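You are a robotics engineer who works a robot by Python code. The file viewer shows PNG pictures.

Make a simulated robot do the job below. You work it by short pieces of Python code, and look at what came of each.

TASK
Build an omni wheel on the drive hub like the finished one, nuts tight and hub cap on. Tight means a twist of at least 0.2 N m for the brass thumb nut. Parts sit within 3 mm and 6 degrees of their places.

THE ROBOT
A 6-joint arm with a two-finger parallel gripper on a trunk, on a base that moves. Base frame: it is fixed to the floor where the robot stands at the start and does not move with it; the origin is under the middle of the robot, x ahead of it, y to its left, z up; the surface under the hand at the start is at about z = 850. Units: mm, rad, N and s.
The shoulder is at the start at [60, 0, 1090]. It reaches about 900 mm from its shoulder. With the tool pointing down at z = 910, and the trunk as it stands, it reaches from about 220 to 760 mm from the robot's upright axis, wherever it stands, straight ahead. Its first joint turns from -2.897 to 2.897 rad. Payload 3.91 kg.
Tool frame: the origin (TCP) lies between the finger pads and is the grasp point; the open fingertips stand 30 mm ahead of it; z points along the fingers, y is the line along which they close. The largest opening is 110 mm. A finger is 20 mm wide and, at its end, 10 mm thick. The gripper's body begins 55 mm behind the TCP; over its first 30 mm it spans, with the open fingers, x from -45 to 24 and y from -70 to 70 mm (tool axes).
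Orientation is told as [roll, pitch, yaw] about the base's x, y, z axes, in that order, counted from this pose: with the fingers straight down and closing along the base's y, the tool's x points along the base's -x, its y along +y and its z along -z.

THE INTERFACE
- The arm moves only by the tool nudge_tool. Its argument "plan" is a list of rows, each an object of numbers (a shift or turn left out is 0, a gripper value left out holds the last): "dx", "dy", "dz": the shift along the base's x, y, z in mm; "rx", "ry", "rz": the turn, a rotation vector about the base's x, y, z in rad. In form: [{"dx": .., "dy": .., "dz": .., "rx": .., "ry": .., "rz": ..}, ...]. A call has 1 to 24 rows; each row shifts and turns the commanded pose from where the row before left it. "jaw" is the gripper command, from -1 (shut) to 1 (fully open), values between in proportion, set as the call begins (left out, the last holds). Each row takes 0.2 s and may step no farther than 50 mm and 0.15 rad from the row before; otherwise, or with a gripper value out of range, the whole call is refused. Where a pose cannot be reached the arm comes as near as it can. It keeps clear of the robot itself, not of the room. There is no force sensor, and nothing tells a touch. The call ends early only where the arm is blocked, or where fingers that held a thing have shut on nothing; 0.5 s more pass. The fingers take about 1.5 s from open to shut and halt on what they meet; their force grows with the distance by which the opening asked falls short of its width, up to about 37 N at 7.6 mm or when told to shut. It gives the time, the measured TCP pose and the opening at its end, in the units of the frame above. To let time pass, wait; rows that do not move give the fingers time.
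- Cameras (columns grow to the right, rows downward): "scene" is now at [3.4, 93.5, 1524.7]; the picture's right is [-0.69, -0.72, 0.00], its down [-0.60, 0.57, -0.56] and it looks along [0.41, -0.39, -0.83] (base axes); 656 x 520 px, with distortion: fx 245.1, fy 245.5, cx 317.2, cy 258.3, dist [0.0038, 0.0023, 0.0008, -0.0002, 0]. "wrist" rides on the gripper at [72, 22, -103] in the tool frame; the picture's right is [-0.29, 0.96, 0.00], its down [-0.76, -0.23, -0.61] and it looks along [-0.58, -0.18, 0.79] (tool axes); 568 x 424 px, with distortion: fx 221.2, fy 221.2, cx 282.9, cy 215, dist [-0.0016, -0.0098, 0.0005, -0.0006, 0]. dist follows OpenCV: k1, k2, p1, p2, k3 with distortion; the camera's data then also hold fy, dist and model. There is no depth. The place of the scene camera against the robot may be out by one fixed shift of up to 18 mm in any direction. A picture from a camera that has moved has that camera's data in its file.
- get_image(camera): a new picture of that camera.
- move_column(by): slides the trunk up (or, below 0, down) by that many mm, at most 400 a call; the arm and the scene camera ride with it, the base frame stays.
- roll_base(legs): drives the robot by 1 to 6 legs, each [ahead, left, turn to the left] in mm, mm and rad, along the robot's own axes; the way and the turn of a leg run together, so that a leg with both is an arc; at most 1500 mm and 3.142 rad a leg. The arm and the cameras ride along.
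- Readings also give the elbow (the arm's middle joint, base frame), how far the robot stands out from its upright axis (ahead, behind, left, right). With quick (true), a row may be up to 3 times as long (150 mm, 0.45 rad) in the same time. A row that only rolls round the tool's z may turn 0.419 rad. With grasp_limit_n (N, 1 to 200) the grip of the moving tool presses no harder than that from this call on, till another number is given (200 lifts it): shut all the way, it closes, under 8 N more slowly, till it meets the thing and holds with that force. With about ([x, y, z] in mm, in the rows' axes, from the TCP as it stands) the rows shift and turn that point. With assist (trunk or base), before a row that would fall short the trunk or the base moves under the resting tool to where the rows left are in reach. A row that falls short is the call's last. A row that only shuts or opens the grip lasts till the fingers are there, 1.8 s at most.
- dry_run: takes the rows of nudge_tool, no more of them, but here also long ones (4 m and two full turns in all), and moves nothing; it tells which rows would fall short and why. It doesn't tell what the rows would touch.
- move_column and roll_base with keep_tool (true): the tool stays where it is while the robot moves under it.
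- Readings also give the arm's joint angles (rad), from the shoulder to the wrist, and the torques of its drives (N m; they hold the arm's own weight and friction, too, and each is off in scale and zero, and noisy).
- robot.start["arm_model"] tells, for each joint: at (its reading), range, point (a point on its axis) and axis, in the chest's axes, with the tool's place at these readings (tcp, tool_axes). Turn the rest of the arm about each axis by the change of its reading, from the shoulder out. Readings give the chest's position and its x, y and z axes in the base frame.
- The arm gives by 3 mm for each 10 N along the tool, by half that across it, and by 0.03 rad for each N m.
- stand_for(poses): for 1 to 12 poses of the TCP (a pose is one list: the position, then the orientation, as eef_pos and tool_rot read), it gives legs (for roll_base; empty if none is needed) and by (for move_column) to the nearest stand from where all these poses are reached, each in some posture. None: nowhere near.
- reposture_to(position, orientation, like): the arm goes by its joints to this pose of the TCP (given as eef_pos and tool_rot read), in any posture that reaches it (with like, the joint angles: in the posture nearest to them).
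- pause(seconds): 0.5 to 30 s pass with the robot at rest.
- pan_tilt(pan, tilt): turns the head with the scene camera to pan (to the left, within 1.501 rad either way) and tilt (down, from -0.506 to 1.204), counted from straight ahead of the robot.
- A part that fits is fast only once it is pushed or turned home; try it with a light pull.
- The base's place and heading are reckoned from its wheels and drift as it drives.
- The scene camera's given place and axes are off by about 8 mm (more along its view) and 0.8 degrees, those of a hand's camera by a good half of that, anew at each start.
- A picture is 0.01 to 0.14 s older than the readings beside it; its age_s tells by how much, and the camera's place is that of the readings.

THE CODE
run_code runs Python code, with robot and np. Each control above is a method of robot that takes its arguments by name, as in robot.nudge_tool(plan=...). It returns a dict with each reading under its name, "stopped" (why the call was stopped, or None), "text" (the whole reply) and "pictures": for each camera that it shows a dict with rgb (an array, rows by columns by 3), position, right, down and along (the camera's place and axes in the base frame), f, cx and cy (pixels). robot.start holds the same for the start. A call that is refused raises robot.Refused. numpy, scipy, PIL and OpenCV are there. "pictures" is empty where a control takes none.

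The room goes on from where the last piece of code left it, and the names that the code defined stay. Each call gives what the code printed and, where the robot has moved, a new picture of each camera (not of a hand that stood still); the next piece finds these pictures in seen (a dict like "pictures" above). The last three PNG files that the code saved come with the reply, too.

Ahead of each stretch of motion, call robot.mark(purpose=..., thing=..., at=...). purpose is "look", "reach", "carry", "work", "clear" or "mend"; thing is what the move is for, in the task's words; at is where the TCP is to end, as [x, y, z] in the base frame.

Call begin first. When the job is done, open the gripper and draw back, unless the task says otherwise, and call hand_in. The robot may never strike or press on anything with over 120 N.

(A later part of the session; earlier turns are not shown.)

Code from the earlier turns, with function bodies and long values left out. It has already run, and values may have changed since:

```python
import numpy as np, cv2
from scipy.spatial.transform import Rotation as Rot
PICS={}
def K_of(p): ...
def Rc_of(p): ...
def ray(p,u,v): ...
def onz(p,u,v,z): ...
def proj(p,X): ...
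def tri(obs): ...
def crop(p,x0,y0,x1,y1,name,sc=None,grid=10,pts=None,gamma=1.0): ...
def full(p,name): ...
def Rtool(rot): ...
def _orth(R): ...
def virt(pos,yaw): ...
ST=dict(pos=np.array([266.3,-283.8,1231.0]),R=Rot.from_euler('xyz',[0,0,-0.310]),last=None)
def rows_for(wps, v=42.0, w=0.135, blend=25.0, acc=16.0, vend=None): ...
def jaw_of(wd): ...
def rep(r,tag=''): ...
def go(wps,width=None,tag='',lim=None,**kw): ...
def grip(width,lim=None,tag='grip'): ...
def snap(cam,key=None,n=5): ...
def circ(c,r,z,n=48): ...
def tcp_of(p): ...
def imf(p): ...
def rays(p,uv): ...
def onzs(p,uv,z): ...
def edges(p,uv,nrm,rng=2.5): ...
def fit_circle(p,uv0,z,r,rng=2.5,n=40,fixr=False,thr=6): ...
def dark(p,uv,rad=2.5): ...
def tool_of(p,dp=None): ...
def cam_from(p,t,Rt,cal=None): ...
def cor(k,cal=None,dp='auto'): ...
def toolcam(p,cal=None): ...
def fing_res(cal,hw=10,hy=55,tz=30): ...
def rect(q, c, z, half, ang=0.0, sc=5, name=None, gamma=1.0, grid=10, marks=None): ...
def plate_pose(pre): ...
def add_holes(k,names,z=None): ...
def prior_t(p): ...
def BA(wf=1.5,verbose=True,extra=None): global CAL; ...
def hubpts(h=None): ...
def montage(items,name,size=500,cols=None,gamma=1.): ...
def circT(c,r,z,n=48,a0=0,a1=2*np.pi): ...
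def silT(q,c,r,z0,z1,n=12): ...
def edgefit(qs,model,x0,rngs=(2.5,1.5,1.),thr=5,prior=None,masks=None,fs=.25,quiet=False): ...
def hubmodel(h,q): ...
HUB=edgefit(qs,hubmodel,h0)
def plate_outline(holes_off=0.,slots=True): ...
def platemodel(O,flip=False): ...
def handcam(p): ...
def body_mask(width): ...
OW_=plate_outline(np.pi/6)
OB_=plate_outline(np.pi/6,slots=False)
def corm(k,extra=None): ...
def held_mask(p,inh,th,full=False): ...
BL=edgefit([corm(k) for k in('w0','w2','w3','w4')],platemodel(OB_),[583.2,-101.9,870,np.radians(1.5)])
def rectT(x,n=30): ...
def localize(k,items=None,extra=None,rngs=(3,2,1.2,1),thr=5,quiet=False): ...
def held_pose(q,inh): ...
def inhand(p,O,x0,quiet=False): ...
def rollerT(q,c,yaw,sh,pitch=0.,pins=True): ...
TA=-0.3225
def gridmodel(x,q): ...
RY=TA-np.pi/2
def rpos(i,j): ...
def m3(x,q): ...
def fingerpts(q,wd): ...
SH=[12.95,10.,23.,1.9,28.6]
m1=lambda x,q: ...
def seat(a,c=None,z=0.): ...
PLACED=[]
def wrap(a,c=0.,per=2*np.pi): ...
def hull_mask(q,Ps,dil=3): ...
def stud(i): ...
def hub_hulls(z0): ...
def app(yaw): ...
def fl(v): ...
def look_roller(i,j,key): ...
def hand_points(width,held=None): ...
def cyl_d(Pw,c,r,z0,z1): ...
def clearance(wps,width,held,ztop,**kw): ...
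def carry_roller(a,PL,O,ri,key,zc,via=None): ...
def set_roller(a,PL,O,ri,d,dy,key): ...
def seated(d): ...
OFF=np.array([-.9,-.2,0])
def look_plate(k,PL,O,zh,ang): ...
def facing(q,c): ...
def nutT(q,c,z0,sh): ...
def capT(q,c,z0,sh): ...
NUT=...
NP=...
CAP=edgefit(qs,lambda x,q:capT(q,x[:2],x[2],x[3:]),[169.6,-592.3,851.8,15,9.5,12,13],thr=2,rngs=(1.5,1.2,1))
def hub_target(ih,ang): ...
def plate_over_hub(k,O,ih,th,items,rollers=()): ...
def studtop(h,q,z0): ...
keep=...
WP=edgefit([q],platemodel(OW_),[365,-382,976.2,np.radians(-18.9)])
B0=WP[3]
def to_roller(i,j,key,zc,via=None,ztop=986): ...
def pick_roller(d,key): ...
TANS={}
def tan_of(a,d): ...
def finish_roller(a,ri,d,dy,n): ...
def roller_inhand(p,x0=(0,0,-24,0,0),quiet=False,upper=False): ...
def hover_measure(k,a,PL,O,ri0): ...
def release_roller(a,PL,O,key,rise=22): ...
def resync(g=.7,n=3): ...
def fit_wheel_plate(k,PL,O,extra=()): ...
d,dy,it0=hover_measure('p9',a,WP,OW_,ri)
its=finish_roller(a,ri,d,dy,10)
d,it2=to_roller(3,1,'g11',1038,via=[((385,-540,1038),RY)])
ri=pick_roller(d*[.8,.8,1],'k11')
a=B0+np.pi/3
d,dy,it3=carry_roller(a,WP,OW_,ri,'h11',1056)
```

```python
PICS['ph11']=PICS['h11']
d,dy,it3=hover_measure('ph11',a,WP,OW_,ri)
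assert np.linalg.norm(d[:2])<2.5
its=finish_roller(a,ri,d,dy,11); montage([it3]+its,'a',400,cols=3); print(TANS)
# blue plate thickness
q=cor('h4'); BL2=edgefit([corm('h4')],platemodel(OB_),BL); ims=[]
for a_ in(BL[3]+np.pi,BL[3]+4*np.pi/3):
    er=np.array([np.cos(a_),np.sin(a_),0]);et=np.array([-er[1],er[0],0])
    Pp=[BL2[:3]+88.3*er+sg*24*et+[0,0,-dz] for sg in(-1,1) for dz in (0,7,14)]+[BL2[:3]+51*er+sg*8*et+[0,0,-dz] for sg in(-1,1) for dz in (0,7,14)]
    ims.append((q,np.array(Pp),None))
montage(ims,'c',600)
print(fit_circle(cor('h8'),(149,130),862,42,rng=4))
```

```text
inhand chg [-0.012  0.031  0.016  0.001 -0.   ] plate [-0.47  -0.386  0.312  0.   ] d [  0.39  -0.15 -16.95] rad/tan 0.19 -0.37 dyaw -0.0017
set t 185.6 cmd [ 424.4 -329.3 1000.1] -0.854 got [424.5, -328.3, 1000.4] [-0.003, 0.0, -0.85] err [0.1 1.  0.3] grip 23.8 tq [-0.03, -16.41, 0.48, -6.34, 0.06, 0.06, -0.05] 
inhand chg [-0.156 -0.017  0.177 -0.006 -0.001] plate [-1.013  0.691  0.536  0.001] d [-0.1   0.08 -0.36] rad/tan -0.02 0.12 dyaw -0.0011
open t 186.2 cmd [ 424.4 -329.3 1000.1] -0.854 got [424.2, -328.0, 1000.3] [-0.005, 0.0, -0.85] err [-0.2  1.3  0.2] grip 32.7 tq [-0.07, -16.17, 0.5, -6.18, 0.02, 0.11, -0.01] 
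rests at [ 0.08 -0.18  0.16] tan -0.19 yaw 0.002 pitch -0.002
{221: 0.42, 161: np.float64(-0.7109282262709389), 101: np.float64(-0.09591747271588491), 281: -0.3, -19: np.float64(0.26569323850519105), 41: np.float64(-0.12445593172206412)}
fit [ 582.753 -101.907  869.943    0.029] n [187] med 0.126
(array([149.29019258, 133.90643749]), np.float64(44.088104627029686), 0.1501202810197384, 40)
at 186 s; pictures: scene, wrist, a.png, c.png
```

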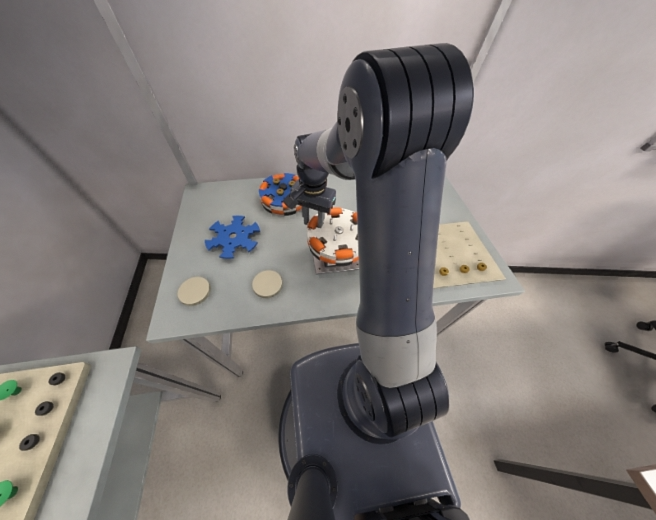

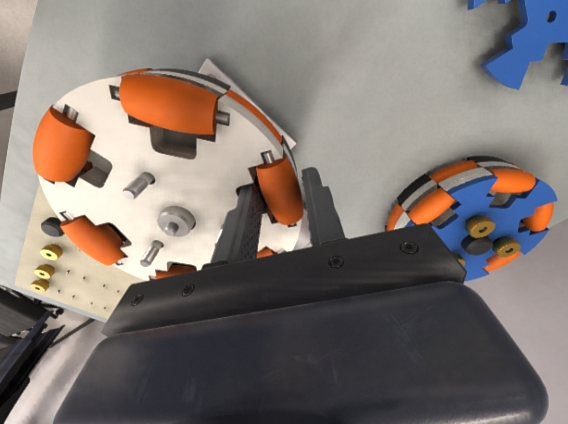

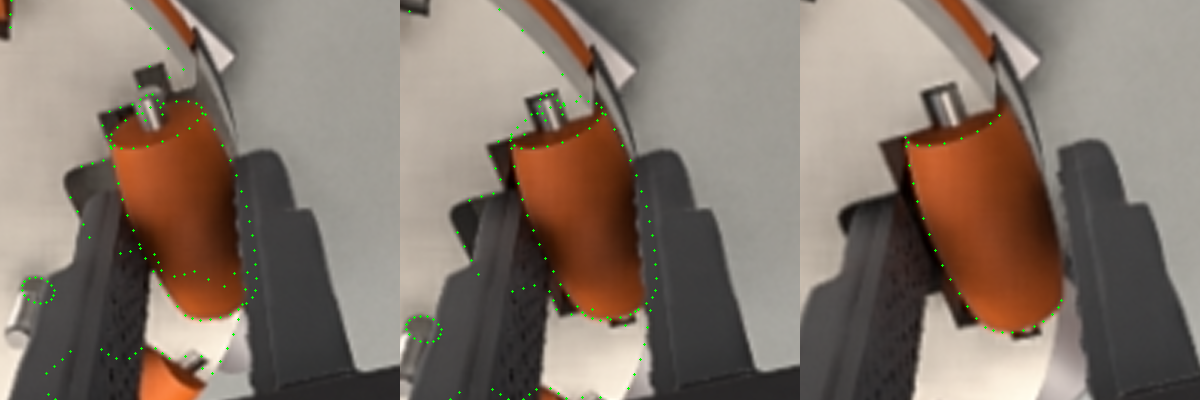

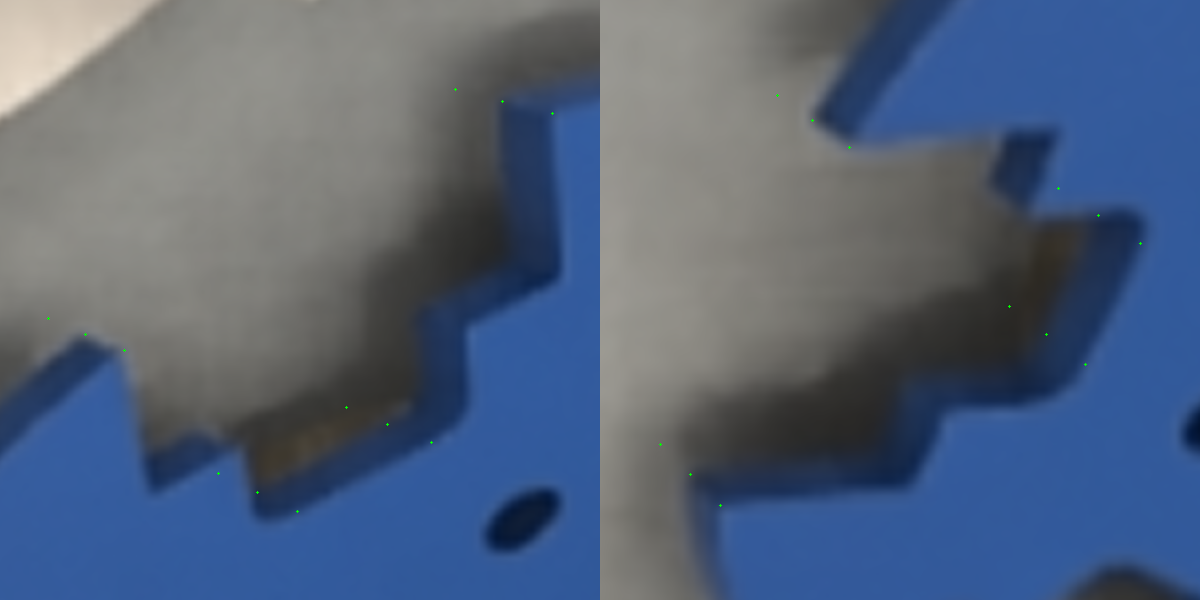

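```python
p0=ST['pos'].copy(); BY=BL[3]+np.pi/3-np.pi/2
robot.mark(purpose="clear",thing="roller",at=fl([p0[0]+4,p0[1]+5,1038]))
go([((p0[0],p0[1],1028),None),((p0[0]+4,p0[1]+5,1038),None)],tag='lift',blend=8,vend=22)
snap('wrist','w28',6)
tb=BL[:3]+app(BY)+OFF-Rot.from_euler('z',BY).apply([.7,-.6,0])
robot.mark(purpose="reach",thing="blue wheel plate",at=fl([tb[0],tb[1],890.5]))
w=[((505,-215,1035),-.62),((tb[0],tb[1],965),BY),((tb[0],tb[1],918),BY)]; kw=dict(blend=[60,30],vend=12,w=.145,acc=22)
cl=clearance(w,110,None,986,**kw); assert cl.min()>6
go(w,width=110,tag='over blue',**kw)
snap('wrist','w29',6)
d,dy,it=look_plate('w29',BL,OB_,-20.7,0); montage([it],'a',900)
```

```text
lift t 187.3 cmd [ 428.4 -323.8 1038. ] -0.854 got [427.7, -322.8, 1039.3] [-0.005, 0.0, -0.85] err [-0.7  1.   1.3] grip 32.7 tq [0.12, -16.13, 0.5, -6.77, 0.07, 0.15, -0.02] 
rows 11 stud clr 11.0 wheel clr [ 21  20  19  25  54  88 119 153 180 186 186]
over blue t 189.8 cmd [ 581.6 -101.1  918. ] -0.496 got [582.3, -101.6, 918.9] [-0.005, 0.001, -0.495] err [ 0.7 -0.5  0.9] grip 109.8 tq [0.18, -24.53, 0.43, -6.83, 0.05, -0.01, -0.07] 
fit [ 583.64  -101.985  867.841    0.028] n [205] med 0.133
d [  1.44   0.75 -28.64] dyaw -0.0001 t-cmd [ 0.67 -0.91 -0.82]
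at 190 s; pictures: scene, wrist, a.png
```

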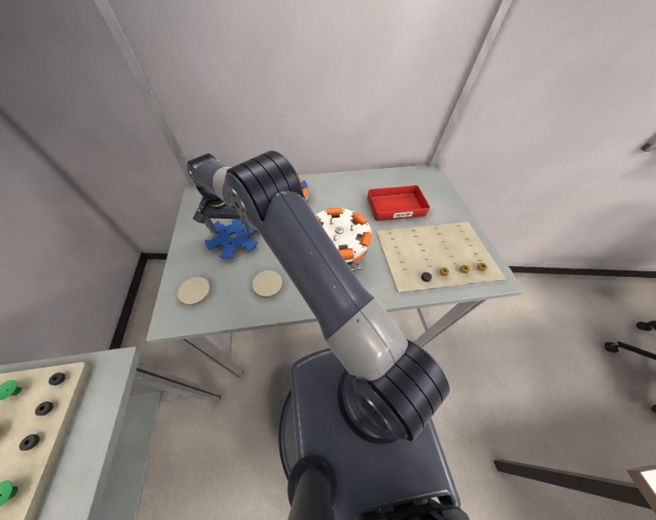

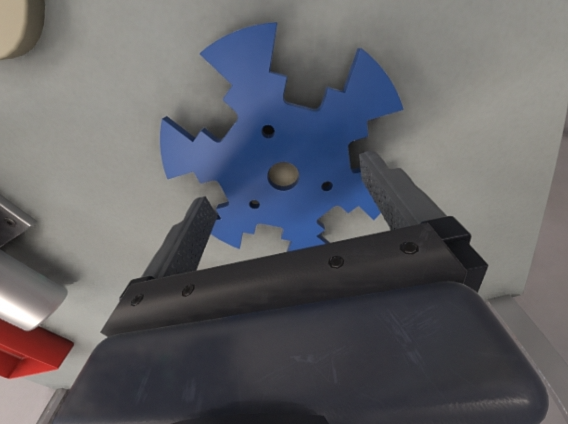

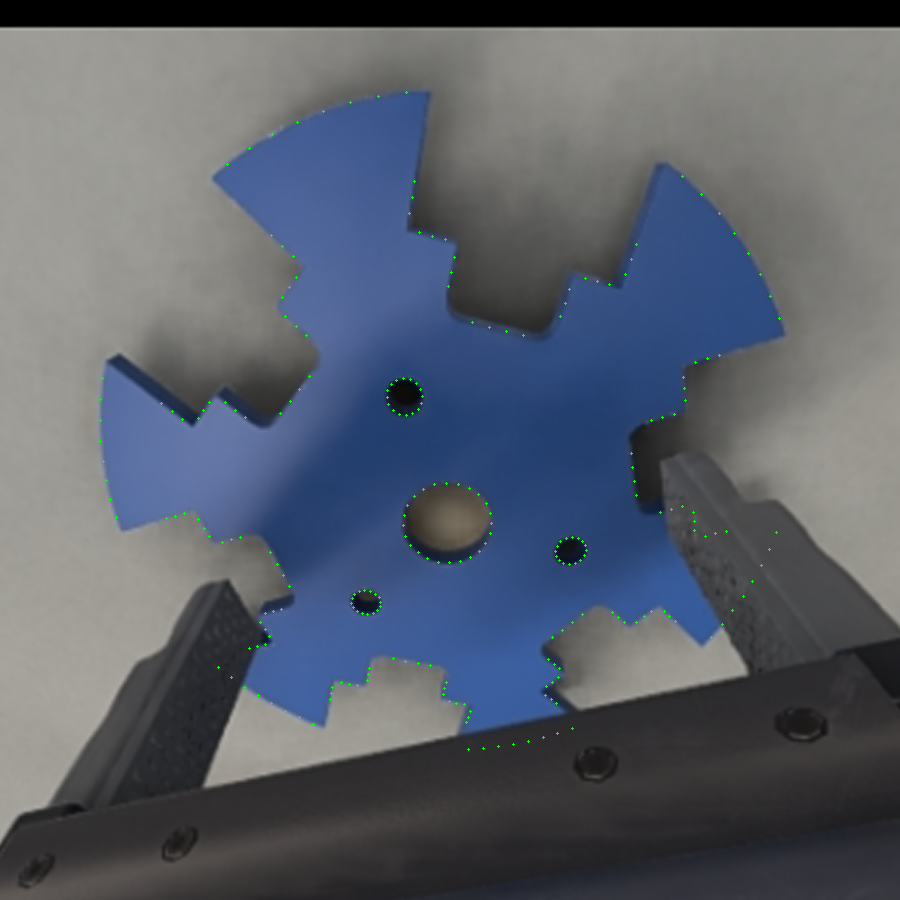

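```python
p0=ST['pos'].copy(); t=p0+d*[.9,.9,1]
go([((t[0],t[1],p0[2]-10),BY),(t,BY)],tag='down',blend=4,v=12,acc=8,vend=6)
r=grip(0); w30=snap('wrist','w30',6)
ih=inhand(w30,OB_,[.35,-.6,-20.7,0,0,BL[3]-BY])
assert 100<r['grip_width']<105 and abs(ih[2]+20.7)<2.5
t,yw=hub_target(ih,WP[3]); t=t+.6*(WP[:2]-HUB[:2]); print(t,yw)
resync(.6); p0=ST['pos'].copy(); zh=997.7+7.3-ih[2]+6.5
robot.mark(purpose="carry",thing="blue wheel plate",at=fl([t[0],t[1],984-ih[2]]))
go([((p0[0],p0[1],zh+18),BY),((t[0],t[1],zh+20),yw),((t[0],t[1],zh),yw)],tag='hover blue',blend=[70,18],vend=9)
c,an,i2=plate_over_hub('w31',OB_,ih,7.3,['tray','fin'])
```

```text
down t 191.1 cmd [ 582.9 -100.4  889.4] -0.496 got [582.9, -100.1, 888.8] [-0.005, 0.003, -0.495] err [-0.   0.3 -0.6] grip 109.8 tq [-0.55, -24.84, 0.65, -6.98, 0.04, 0.14, 0.01] 
grip t 192.0 cmd [ 582.9 -100.4  889.4] -0.496 got [583.1, -100.1, 888.8] [0.0, 0.003, -0.496] err [ 0.2  0.3 -0.6] grip 103.3 tq [-0.02, -24.22, 0.49, -6.9, 0.13, 0.0, -0.06] 
fit [  0.954  -0.594 -20.037   0.004  -0.003   0.524] n [154] med 0.131
[ 362.79367706 -380.88890404] -0.8531176094193386
hover blue t 195.5 cmd [ 362.8 -380.9 1031.5] -0.853 got [362.6, -380.9, 1030.0] [0.002, -0.001, -0.853] err [-0.2 -0.  -1.5] grip 103.3 tq [-0.11, -14.6, 0.52, -6.68, -0.05, 0.03, -0.03] 
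fit [  0.972  -0.538 -20.047   0.005  -0.001   0.524] n [147] med 0.157
loc w31 t [ 363.53 -381.64 1030.34] [ 0.0036  0.0013 -0.8507] t-cmd [ 0.73 -0.75 -1.19] dp [ 2.4036  0.2376  0.6926  0.001  -0.0013 -0.0002] n 420 med 0.13
plate [ 363.8  -382.66 1010.29] [  0.53  -0.1  -18.75] off [-0.48 -1.13]
at 196 s; pictures: scene, wrist, a.png
```

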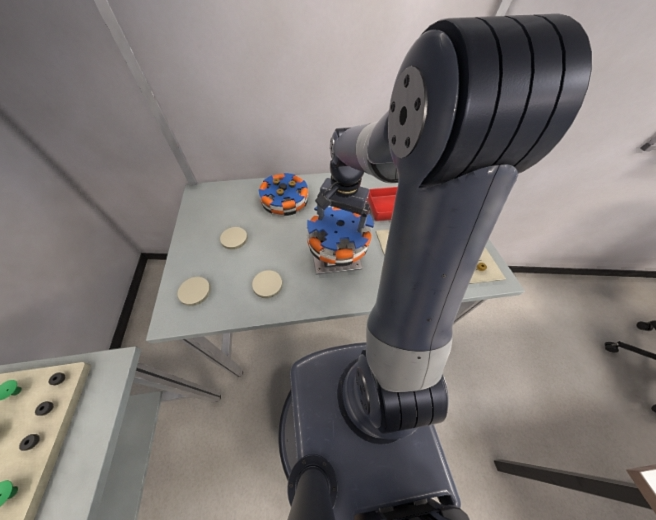

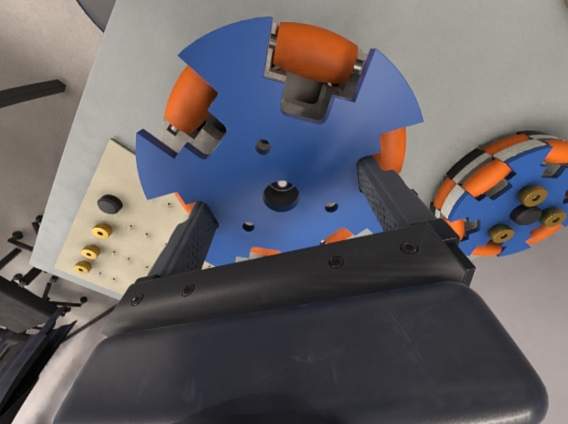

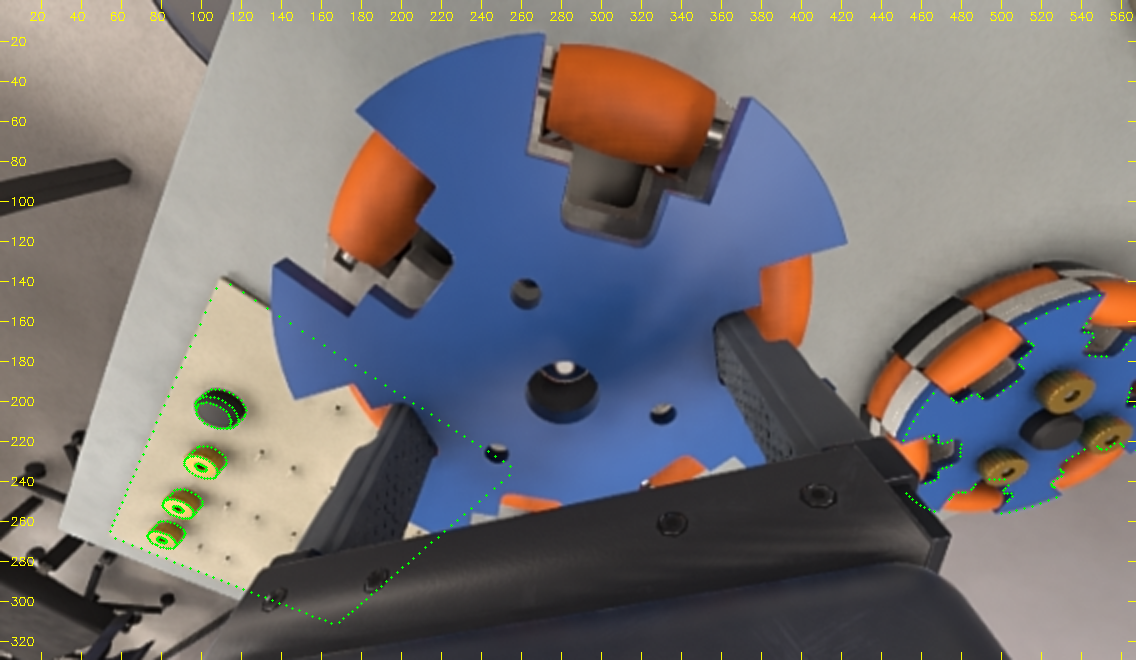

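```python
p0=ST['pos'].copy(); TB=np.array([365.1,-381.7]); t=p0[:2]+.9*(TB-c[:2]); yw=ST['yaw']-.002
go([((t[0],t[1],p0[2]-3),yw),((t[0],t[1],p0[2]-17.5),yw)],tag='onto studs',blend=1,v=6,acc=5)
c,an,i2=plate_over_hub('w32',OB_,ih,7.3,['tray','fin']); print(c[:2]-TB)
q=cor('w32'); q['mask']=body_mask(103.4)
def tips(h,q):
    L=[circT(h[:2],10.3,983.3,24)]
    for i in range(3):
        a=h[2]+i*2*np.pi/3; cc=h[:2]+36*np.array([np.cos(a),np.sin(a)]); b,_=facing(q,cc); L+=[silT(q,cc,3.5,993.5,996.5,5),circT(cc,2.7,h[3],12)]
    return np.vstack(L)
h=edgefit([q],tips,[365.2,-381.8,HUB[2],997.7],rngs=(1.5,1),prior=[2,2,.01,.5])
crop(q,130,10,430,260,'b',pts=proj(q,tips(h,q)[:,:3]))
```

```text
onto studs t 196.7 cmd [ 364. -380. 1014.] -0.855 got [363.8, -379.2, 1013.9] [-0.006, 0.005, -0.85] err [-0.2  0.8 -0.1] grip 103.3 tq [-2.13, -14.04, 0.45, -7.42, 0.92, -0.54, 0.2] 
fit [  0.978  -0.563 -19.93    0.012   0.009   0.524] n [138] med 0.216
loc w32 t [ 364.73 -380.34 1013.79] [-0.0043  0.0053 -0.8491] t-cmd [ 0.77 -0.31 -0.24] dp [ 1.3798 -0.682  -1.3174  0.0018 -0.0008  0.0004] n 417 med 0.12
plate [ 364.82 -381.42  993.86] [  0.63   0.88 -18.62] off [0.54 0.11]
[-0.27594394  0.28058359]
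fit [ 364.619 -381.546    0.204  997.954] n [56] med 0.326
at 197 s; pictures: scene, wrist, a.png, b.png
```

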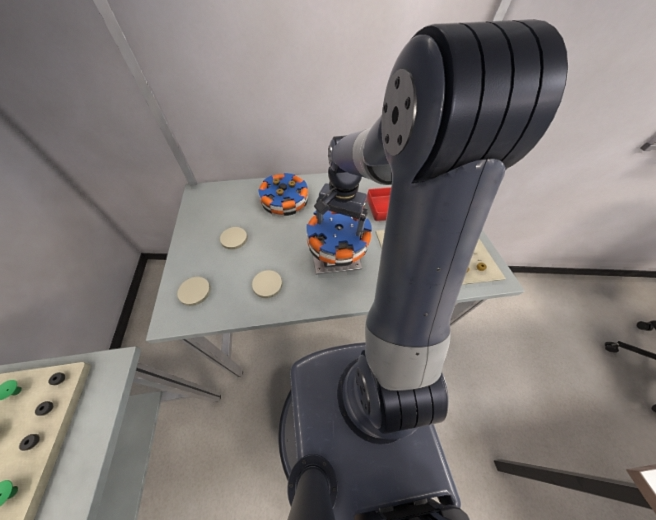

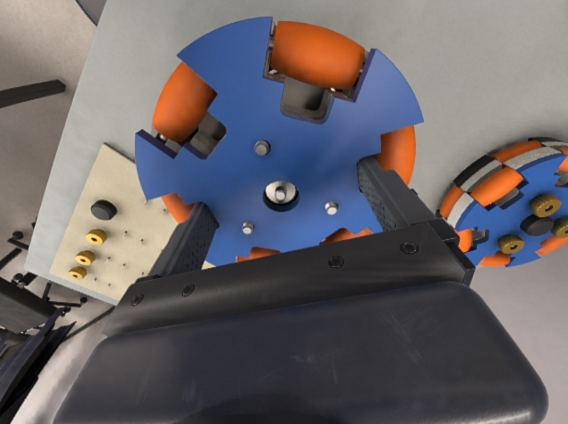

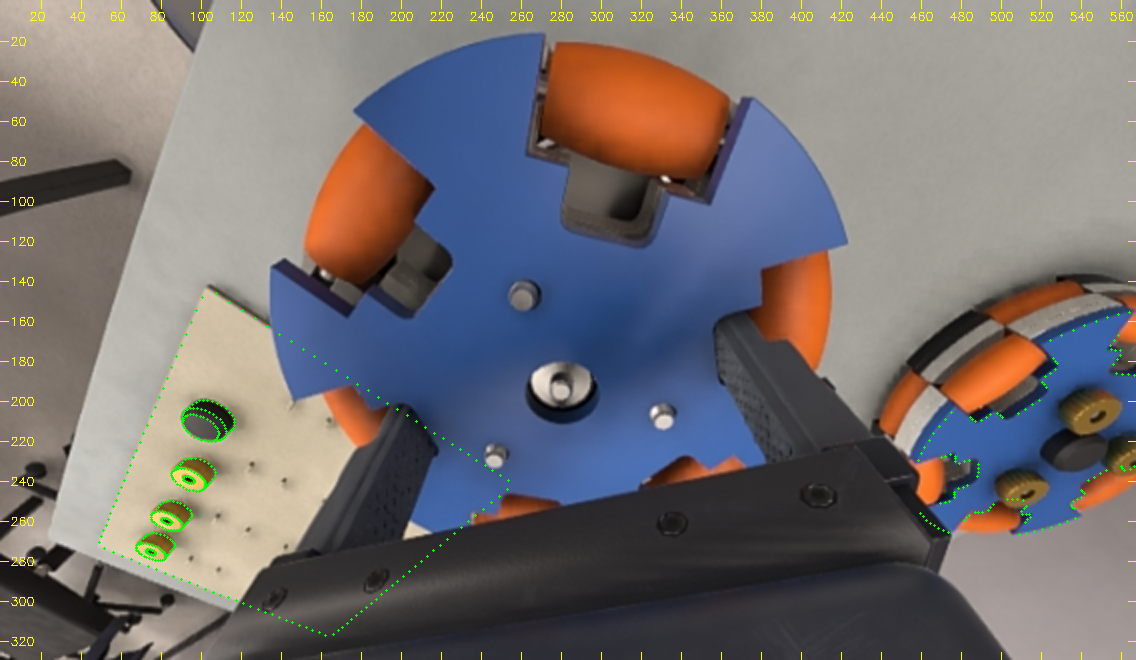

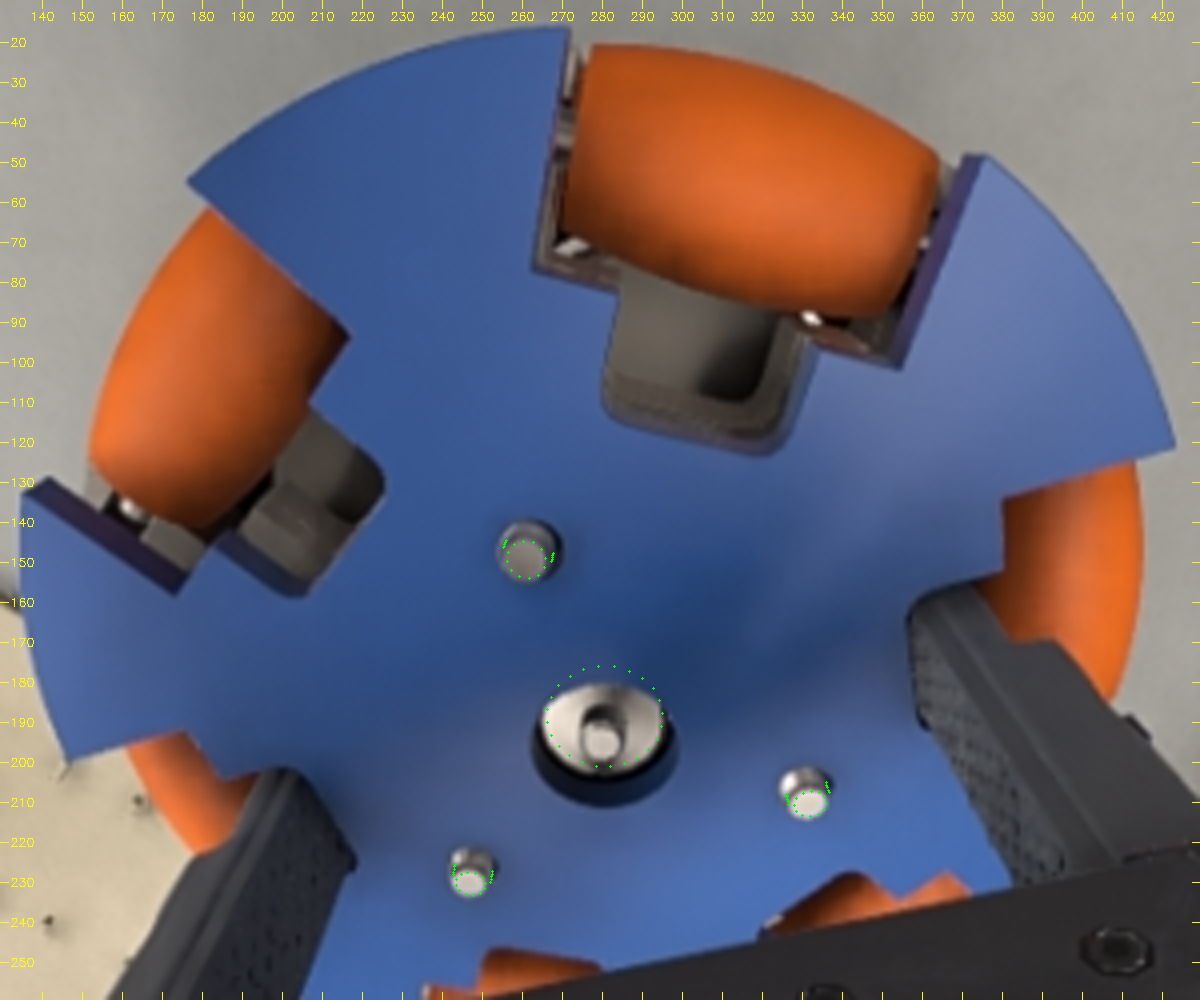

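```python
p0=ST['pos'].copy(); t=p0[:2]+[-.1,-.45]; yw=ST['yaw']-.002
go([((t[0],t[1],p0[2]-2),yw),((t[0],t[1],p0[2]-12.5),yw)],tag='seat blue',blend=1,v=5,acc=4,vend=4)
c,an,i2=plate_over_hub('w33',OB_,ih,7.3,['tray','fin']); print(c[:2]-TB)
```

```text
seat blue t 197.6 cmd [ 363.9 -380.5 1001.5] -0.857 got [362.8, -381.6, 1010.5] [-0.001, 0.0, -0.851] err [-1.1 -1.1  9. ] grip 103.3 tq [0.98, -5.69, 0.51, -3.45, -0.1, -1.29, 0.04] 
fit [  0.974  -0.487 -19.907   0.01    0.009   0.525] n [137] med 0.227
loc w33 t [ 364.53 -380.61 1009.43] [ 0.0018  0.0023 -0.8511] t-cmd [ 0.67 -0.13  7.89] dp [ 1.1245 -0.7959 -0.2451  0.0014 -0.0005  0.0008] n 409 med 0.12
plate [ 364.81 -381.6   989.52] [  0.76   0.56 -18.71] off [ 0.53 -0.07]
[-0.29440266  0.09747118]
at 198 s; pictures: scene, wrist, a.png
```

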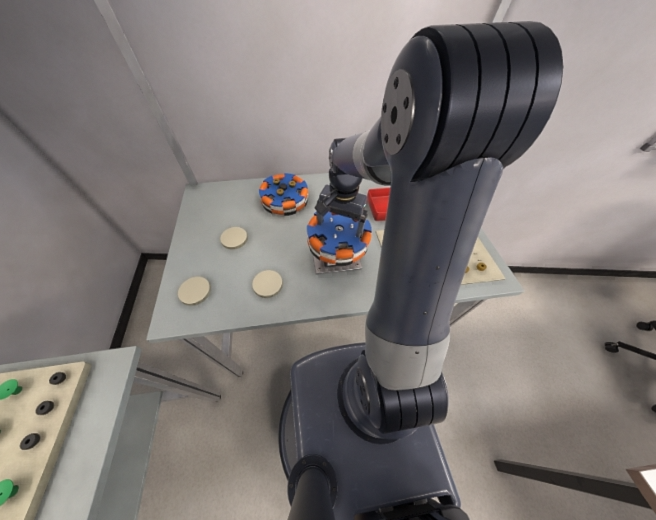

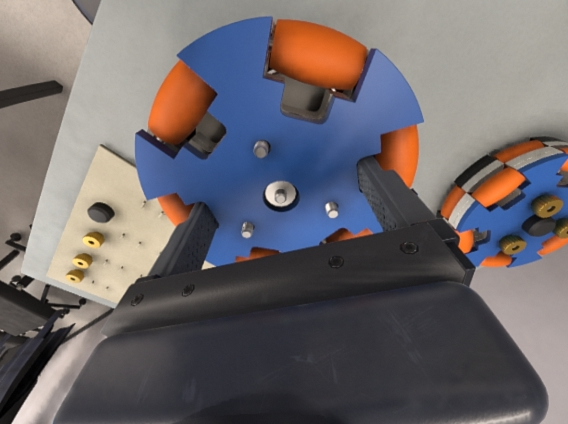

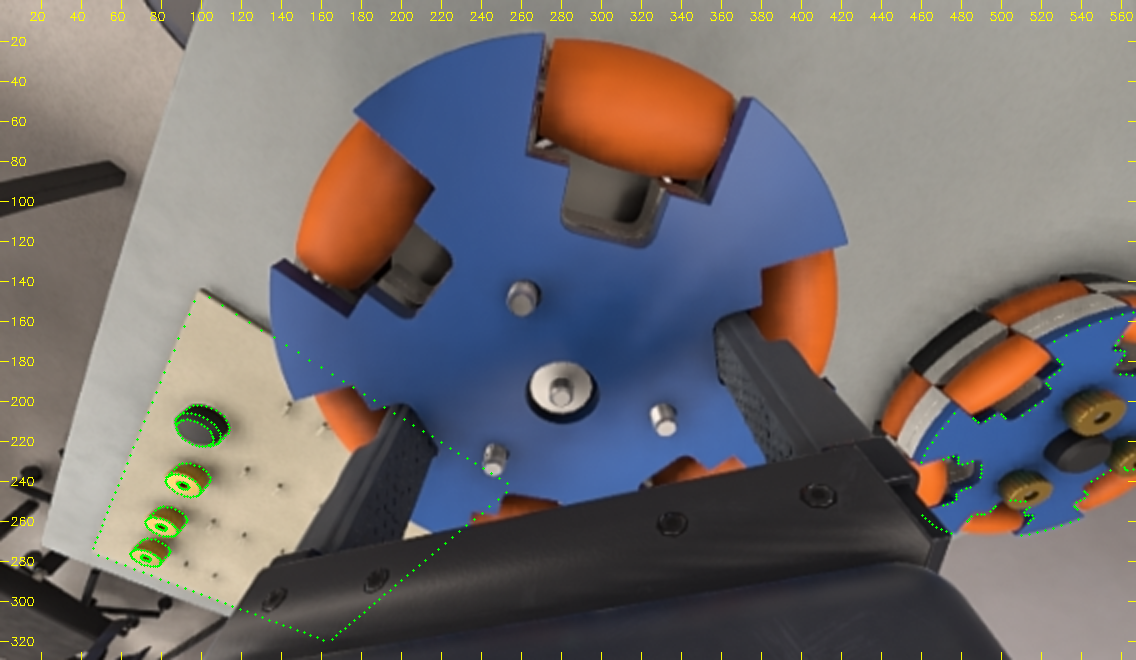

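```python
q=cor('w33'); q['mask']=body_mask(103.4)
fh=fit_circle(q,proj(q,[c])[0],c[2],12.25,rng=1.5); print('hole',onz(q,*fh[0],c[2]).round(2),fh[1:])
def bossm(x,q): return np.vstack([circT(x[:2],x[2],983.3,40),circT(x[:2],x[3],x[4],16)])
b=edgefit([q],bossm,[364.6,-381.6,10.5,2.7,991],rngs=(1.5,1,1))
def tips(h,q):
    L=[]
    for i in range(3):
        a=h[2]+i*2*np.pi/3; cc=h[:2]+36*np.array([np.cos(a),np.sin(a)]); b,_=facing(q,cc); L+=[silT(q,cc,h[4],990.5,996,8),circT(cc,h[5],h[3],14)]
    return np.vstack(L)
h=edgefit([q],tips,[364.6,-381.6,HUB[2],997.7,3.7,2.8],rngs=(1.5,1),prior=[2,2,.01,.5,1,1]); print(np.degrees(h[2]))
crop(q,230,130,350,245,'a',pts=proj(q,np.vstack([tips(h,q),bossm(b,q),platemodel(OB_)(np.r_[c,an],0)])[:,:3]))
rect(q,c,982.8,100,an[2],name='b',sc=6,grid=0)
q['mask']=body_mask(103.4)|cv2.erode(PICS['w33']['xmask'],np.ones((5,5),np.uint8))
for kk in('w31','w32','w33'):
  q=cor(kk); q['mask']=body_mask(103.4)|cv2.erode(PICS[kk]['xmask'],np.ones((3,3),np.uint8))
  for k in (2,3):
    a_=B0+k*np.pi/3; s_=seat(a_,WP,WP[2]-3.8); er=np.array([np.cos(a_),np.sin(a_),0]);et=np.array([-er[1],er[0],0])
    def m(v,q):
        T=rollerT(q,s_+v[0]*er+v[1]*et+[0,0,v[2]],a_+np.pi/2+v[3],SH); return T[keep]
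    keep=rollerT(q,s_,a_+np.pi/2,SH)[:,2]>s_[2]-3
    v=edgefit([q],m,[0,0,0,0],prior=[3,3,.3,.03],quiet=True); print(kk,round(np.degrees(a_)),v.round(3),'blue window tan',((seat(an[2]+k*np.pi/3,c)-s_)@et).round(2))
```

```text
hole [ 364.76 -381.55  989.52] (np.float64(12.294313004009194), 0.10573229153547103, 37)
fit [ 364.76  -382.882   10.602    2.962  989.573] n [46] med 0.106
fit [ 364.227 -381.779    0.202  997.946    4.013    3.031] n [83] med 0.116
11.593771716956445
w31 101 [-0.745 -0.405 -0.004  0.005] blue window tan 0.28
w31 161 [-0.471 -0.769  0.118  0.002] blue window tan -0.05
w32 101 [-0.745 -0.745 -0.029  0.001] blue window tan 0.28
w32 161 [-0.653 -0.935  0.03   0.003] blue window tan -0.05
w33 101 [-0.729 -0.622  0.001 -0.   ] blue window tan 0.28
w33 161 [-0.511 -0.81  -0.081  0.007] blue window tan -0.05
at 198 s; pictures: a.png, b.png
```

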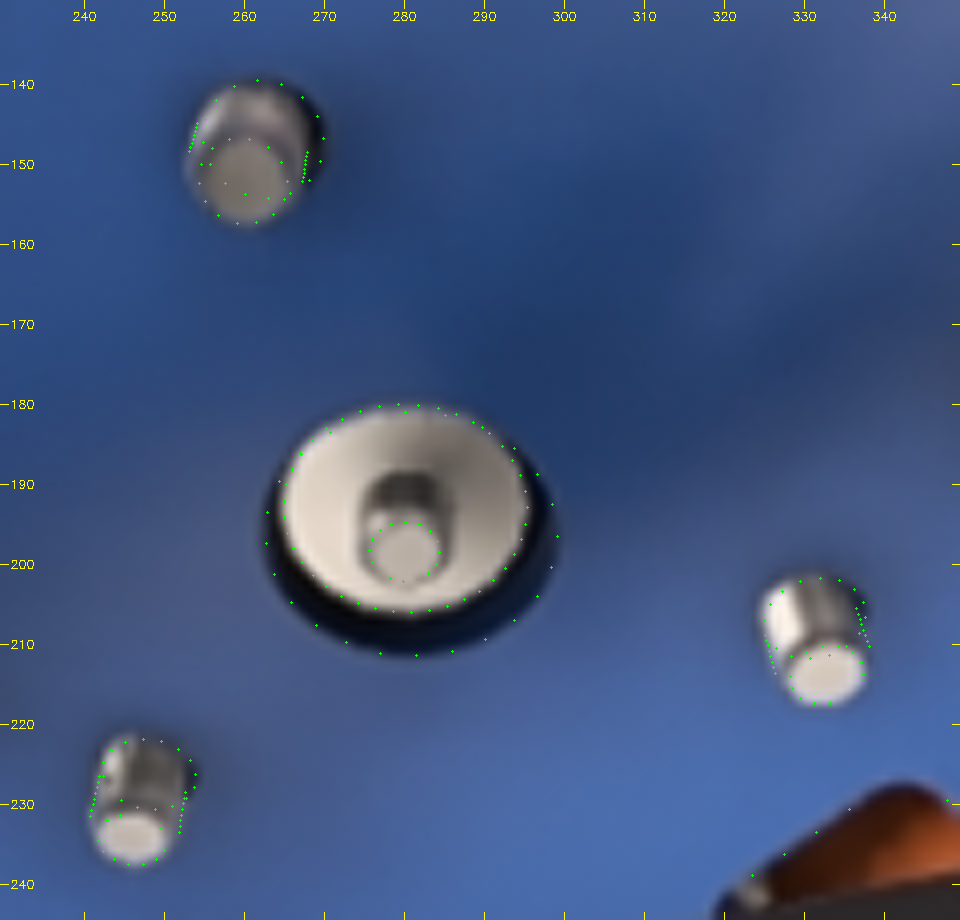

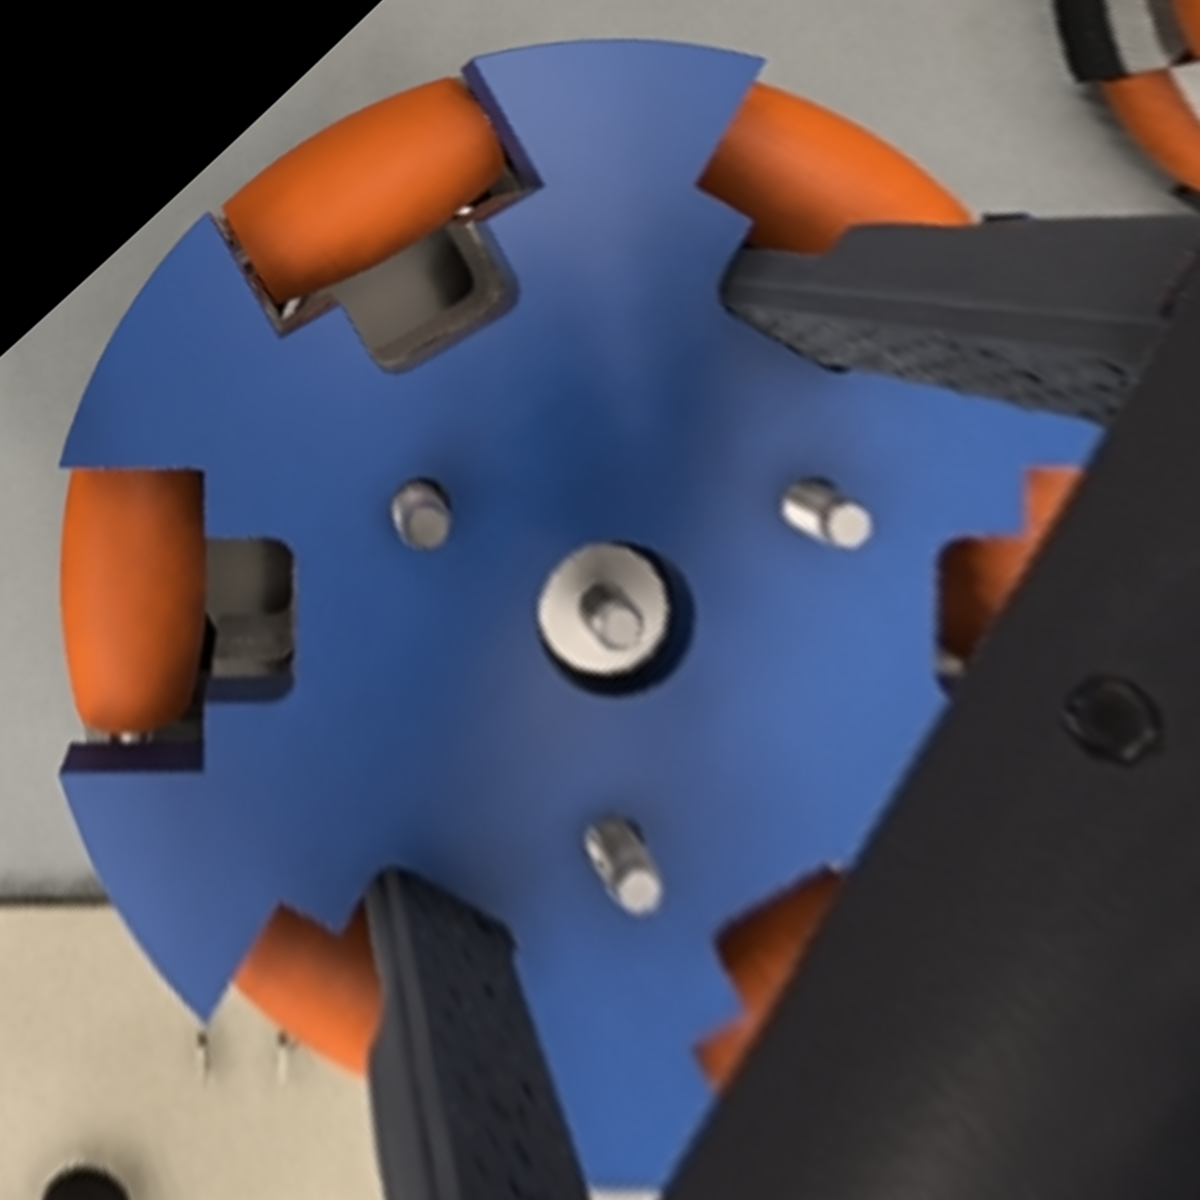

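```python
p0=ST['pos'].copy()
robot.mark(purpose="clear",thing="blue wheel plate",at=fl([p0[0],p0[1],1009.5]))
go([((p0[0]-.2,p0[1]-.2,1009.5),ST['yaw']-.002)],tag='unload',v=8,acc=8)
grip(108)
p=snap('wrist','w34',8)
def plate_on_hub(k,x0):
    p=PICS[k]; q=cor(k,dp=None); p['xmask']=hull_mask(q,[np.vstack([circ(HUB,96,932),circ(HUB,96,988)])],5)
    ex=np.vstack([capT(q,CAP[:2],CAP[2],CAP[3:])]+[nutT(q,c,NUT[2],NUT[3:]) for c in NP])
    localize(k,['tray','fin'],ex,rngs=(4,3,2,1.2,1)); del p['xmask']
    q=corm(k); x=edgefit([q],platemodel(OB_),x0,rngs=(5,3,2,1.2,1)); print(np.degrees(x[3:]))
    montage([(q,platemodel(OB_)(x,0)[:,:3],None)],'a',1000); return x
BP6=plate_on_hub('w34',[364.8,-381.7,985,0,0,WP[3]])
```

```text
unload t 198.3 cmd [ 363.7 -380.7 1009.5] -0.859 got [363.0, -381.9, 1010.7] [-0.002, 0.002, -0.855] err [-0.7 -1.2  1.2] grip 103.3 tq [0.05, -13.9, 0.5, -6.97, -0.27, -0.29, 0.07] 
grip t 198.8 cmd [ 363.7 -380.7 1009.5] -0.859 got [362.7, -380.5, 1010.1] [-0.001, 0.001, -0.862] err [-1.   0.2  0.6] grip 108.1 tq [-0.33, -14.35, 0.48, -6.18, -0.07, 0.14, 0.03] 
loc w34 t [ 364.39 -381.33 1010.24] [ 0.0002  0.0049 -0.8611] t-cmd [ 0.72 -0.65  0.74] dp [ 1.483  -0.107  -0.8885  0.0019 -0.0017 -0.0009] n 411 med 0.12
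fit [ 364.55  -381.73   984.739    0.006    0.001   -0.331] n [153] med 0.221
[  0.35717742   0.07796824 -18.95680356]
at 199 s; pictures: scene, wrist, a.png
```

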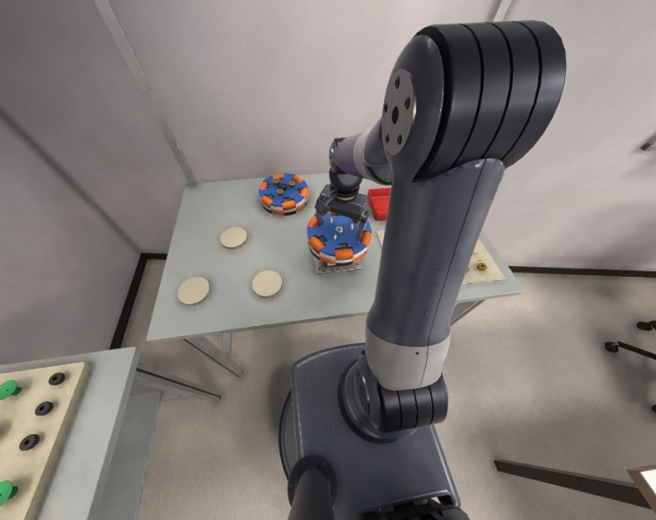

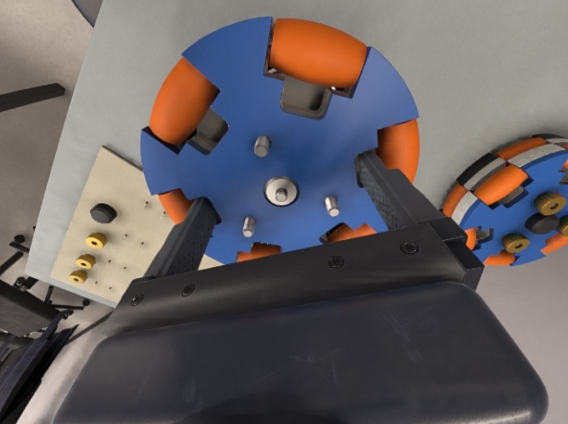

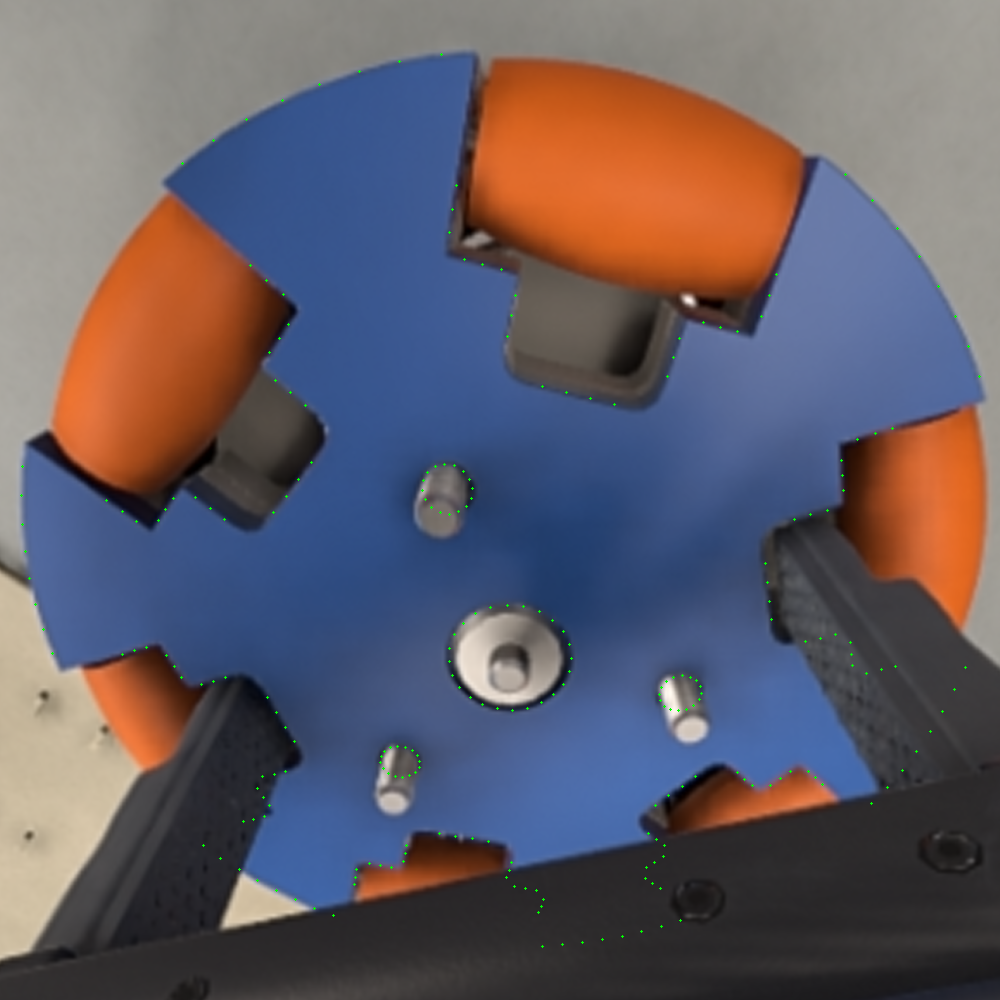

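```python
p0=ST['pos'].copy()
robot.mark(purpose="clear",thing="blue wheel plate",at=fl([p0[0],p0[1],1046]))
go([((p0[0],p0[1],1046),None)],tag='lift',acc=18)
snap('wrist','w35',8); BP6=plate_on_hub('w35',BP6)
resync(.5); NY=TA
def nut_cmd(c): return np.r_[c[:2],0]+np.array([-2.6,.3,0])
c=nut_cmd(NP[0])
robot.mark(purpose="reach",thing="brass thumb nut",at=fl([c[0],c[1],889]))
w=[((270,-505,1042),-.55),((c[0],c[1],985),NY),((c[0],c[1],915),NY)]; kw=dict(blend=[50,50],w=.145,vend=12)
cl=clearance(w,70,None,986,**kw); assert cl.min()>8
go(w,width=36,tag='over nut',**kw)
snap('wrist','n0',8); q=corm('n0')
n1=edgefit([q],lambda x,q:nutT(q,x[:2],x[2],x[3:]),[*(NP[0]+[-1.5,-1]),855.2,12.4,11.5,4.2],rngs=(5,3,2,1.2,1),prior=[5,5,1,.2,2,2])
montage([(q,nutT(q,n1[:2],n1[2],n1[3:])[:,:3],None),(q,np.zeros((1,3)),(*proj(q,[np.r_[NP[1],860]])[0],22)),(q,np.zeros((1,3)),(*proj(q,[np.r_[NP[2],860]])[0],22)),(q,np.zeros((1,3)),(*proj(q,[np.r_[CAP[:2],860]])[0],28))],'b',450)
```

```text
lift t 200.3 cmd [ 363.7 -380.7 1046. ] -0.859 got [363.1, -380.6, 1045.3] [-0.001, 0.001, -0.862] err [-0.6  0.1 -0.7] grip 108.1 tq [-0.31, -13.81, 0.54, -6.29, 0.01, 0.0, 0.02] 
loc w35 t [ 363.82 -381.72 1045.76] [-0.0007  0.005  -0.862 ] t-cmd [ 0.15 -1.04 -0.24] dp [ 1.1179 -0.1542  0.2597  0.0008 -0.0006  0.0017] n 427 med 0.12
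fit [ 364.666 -381.64   984.854    0.005    0.002   -0.332] n [188] med 0.135
[  0.28829818   0.09369202 -19.02407622]
rows 14 stud clr 15.0 wheel clr [ 29  28  27  26  25  24  42  74 107 131 153 165 165 165]
over nut t 203.7 cmd [ 156.7 -652.   915. ] -0.322 got [157.9, -652.0, 915.5] [-0.003, 0.003, -0.323] err [1.2 0.  0.5] grip 35.5 tq [-0.1, -17.13, 0.46, -4.64, 0.0, 0.12, 0.0] 
fit [ 160.231 -653.902  855.425   12.667    8.336    4.381] n [62] med 0.123
at 204 s; pictures: scene, wrist, a.png, b.png
```

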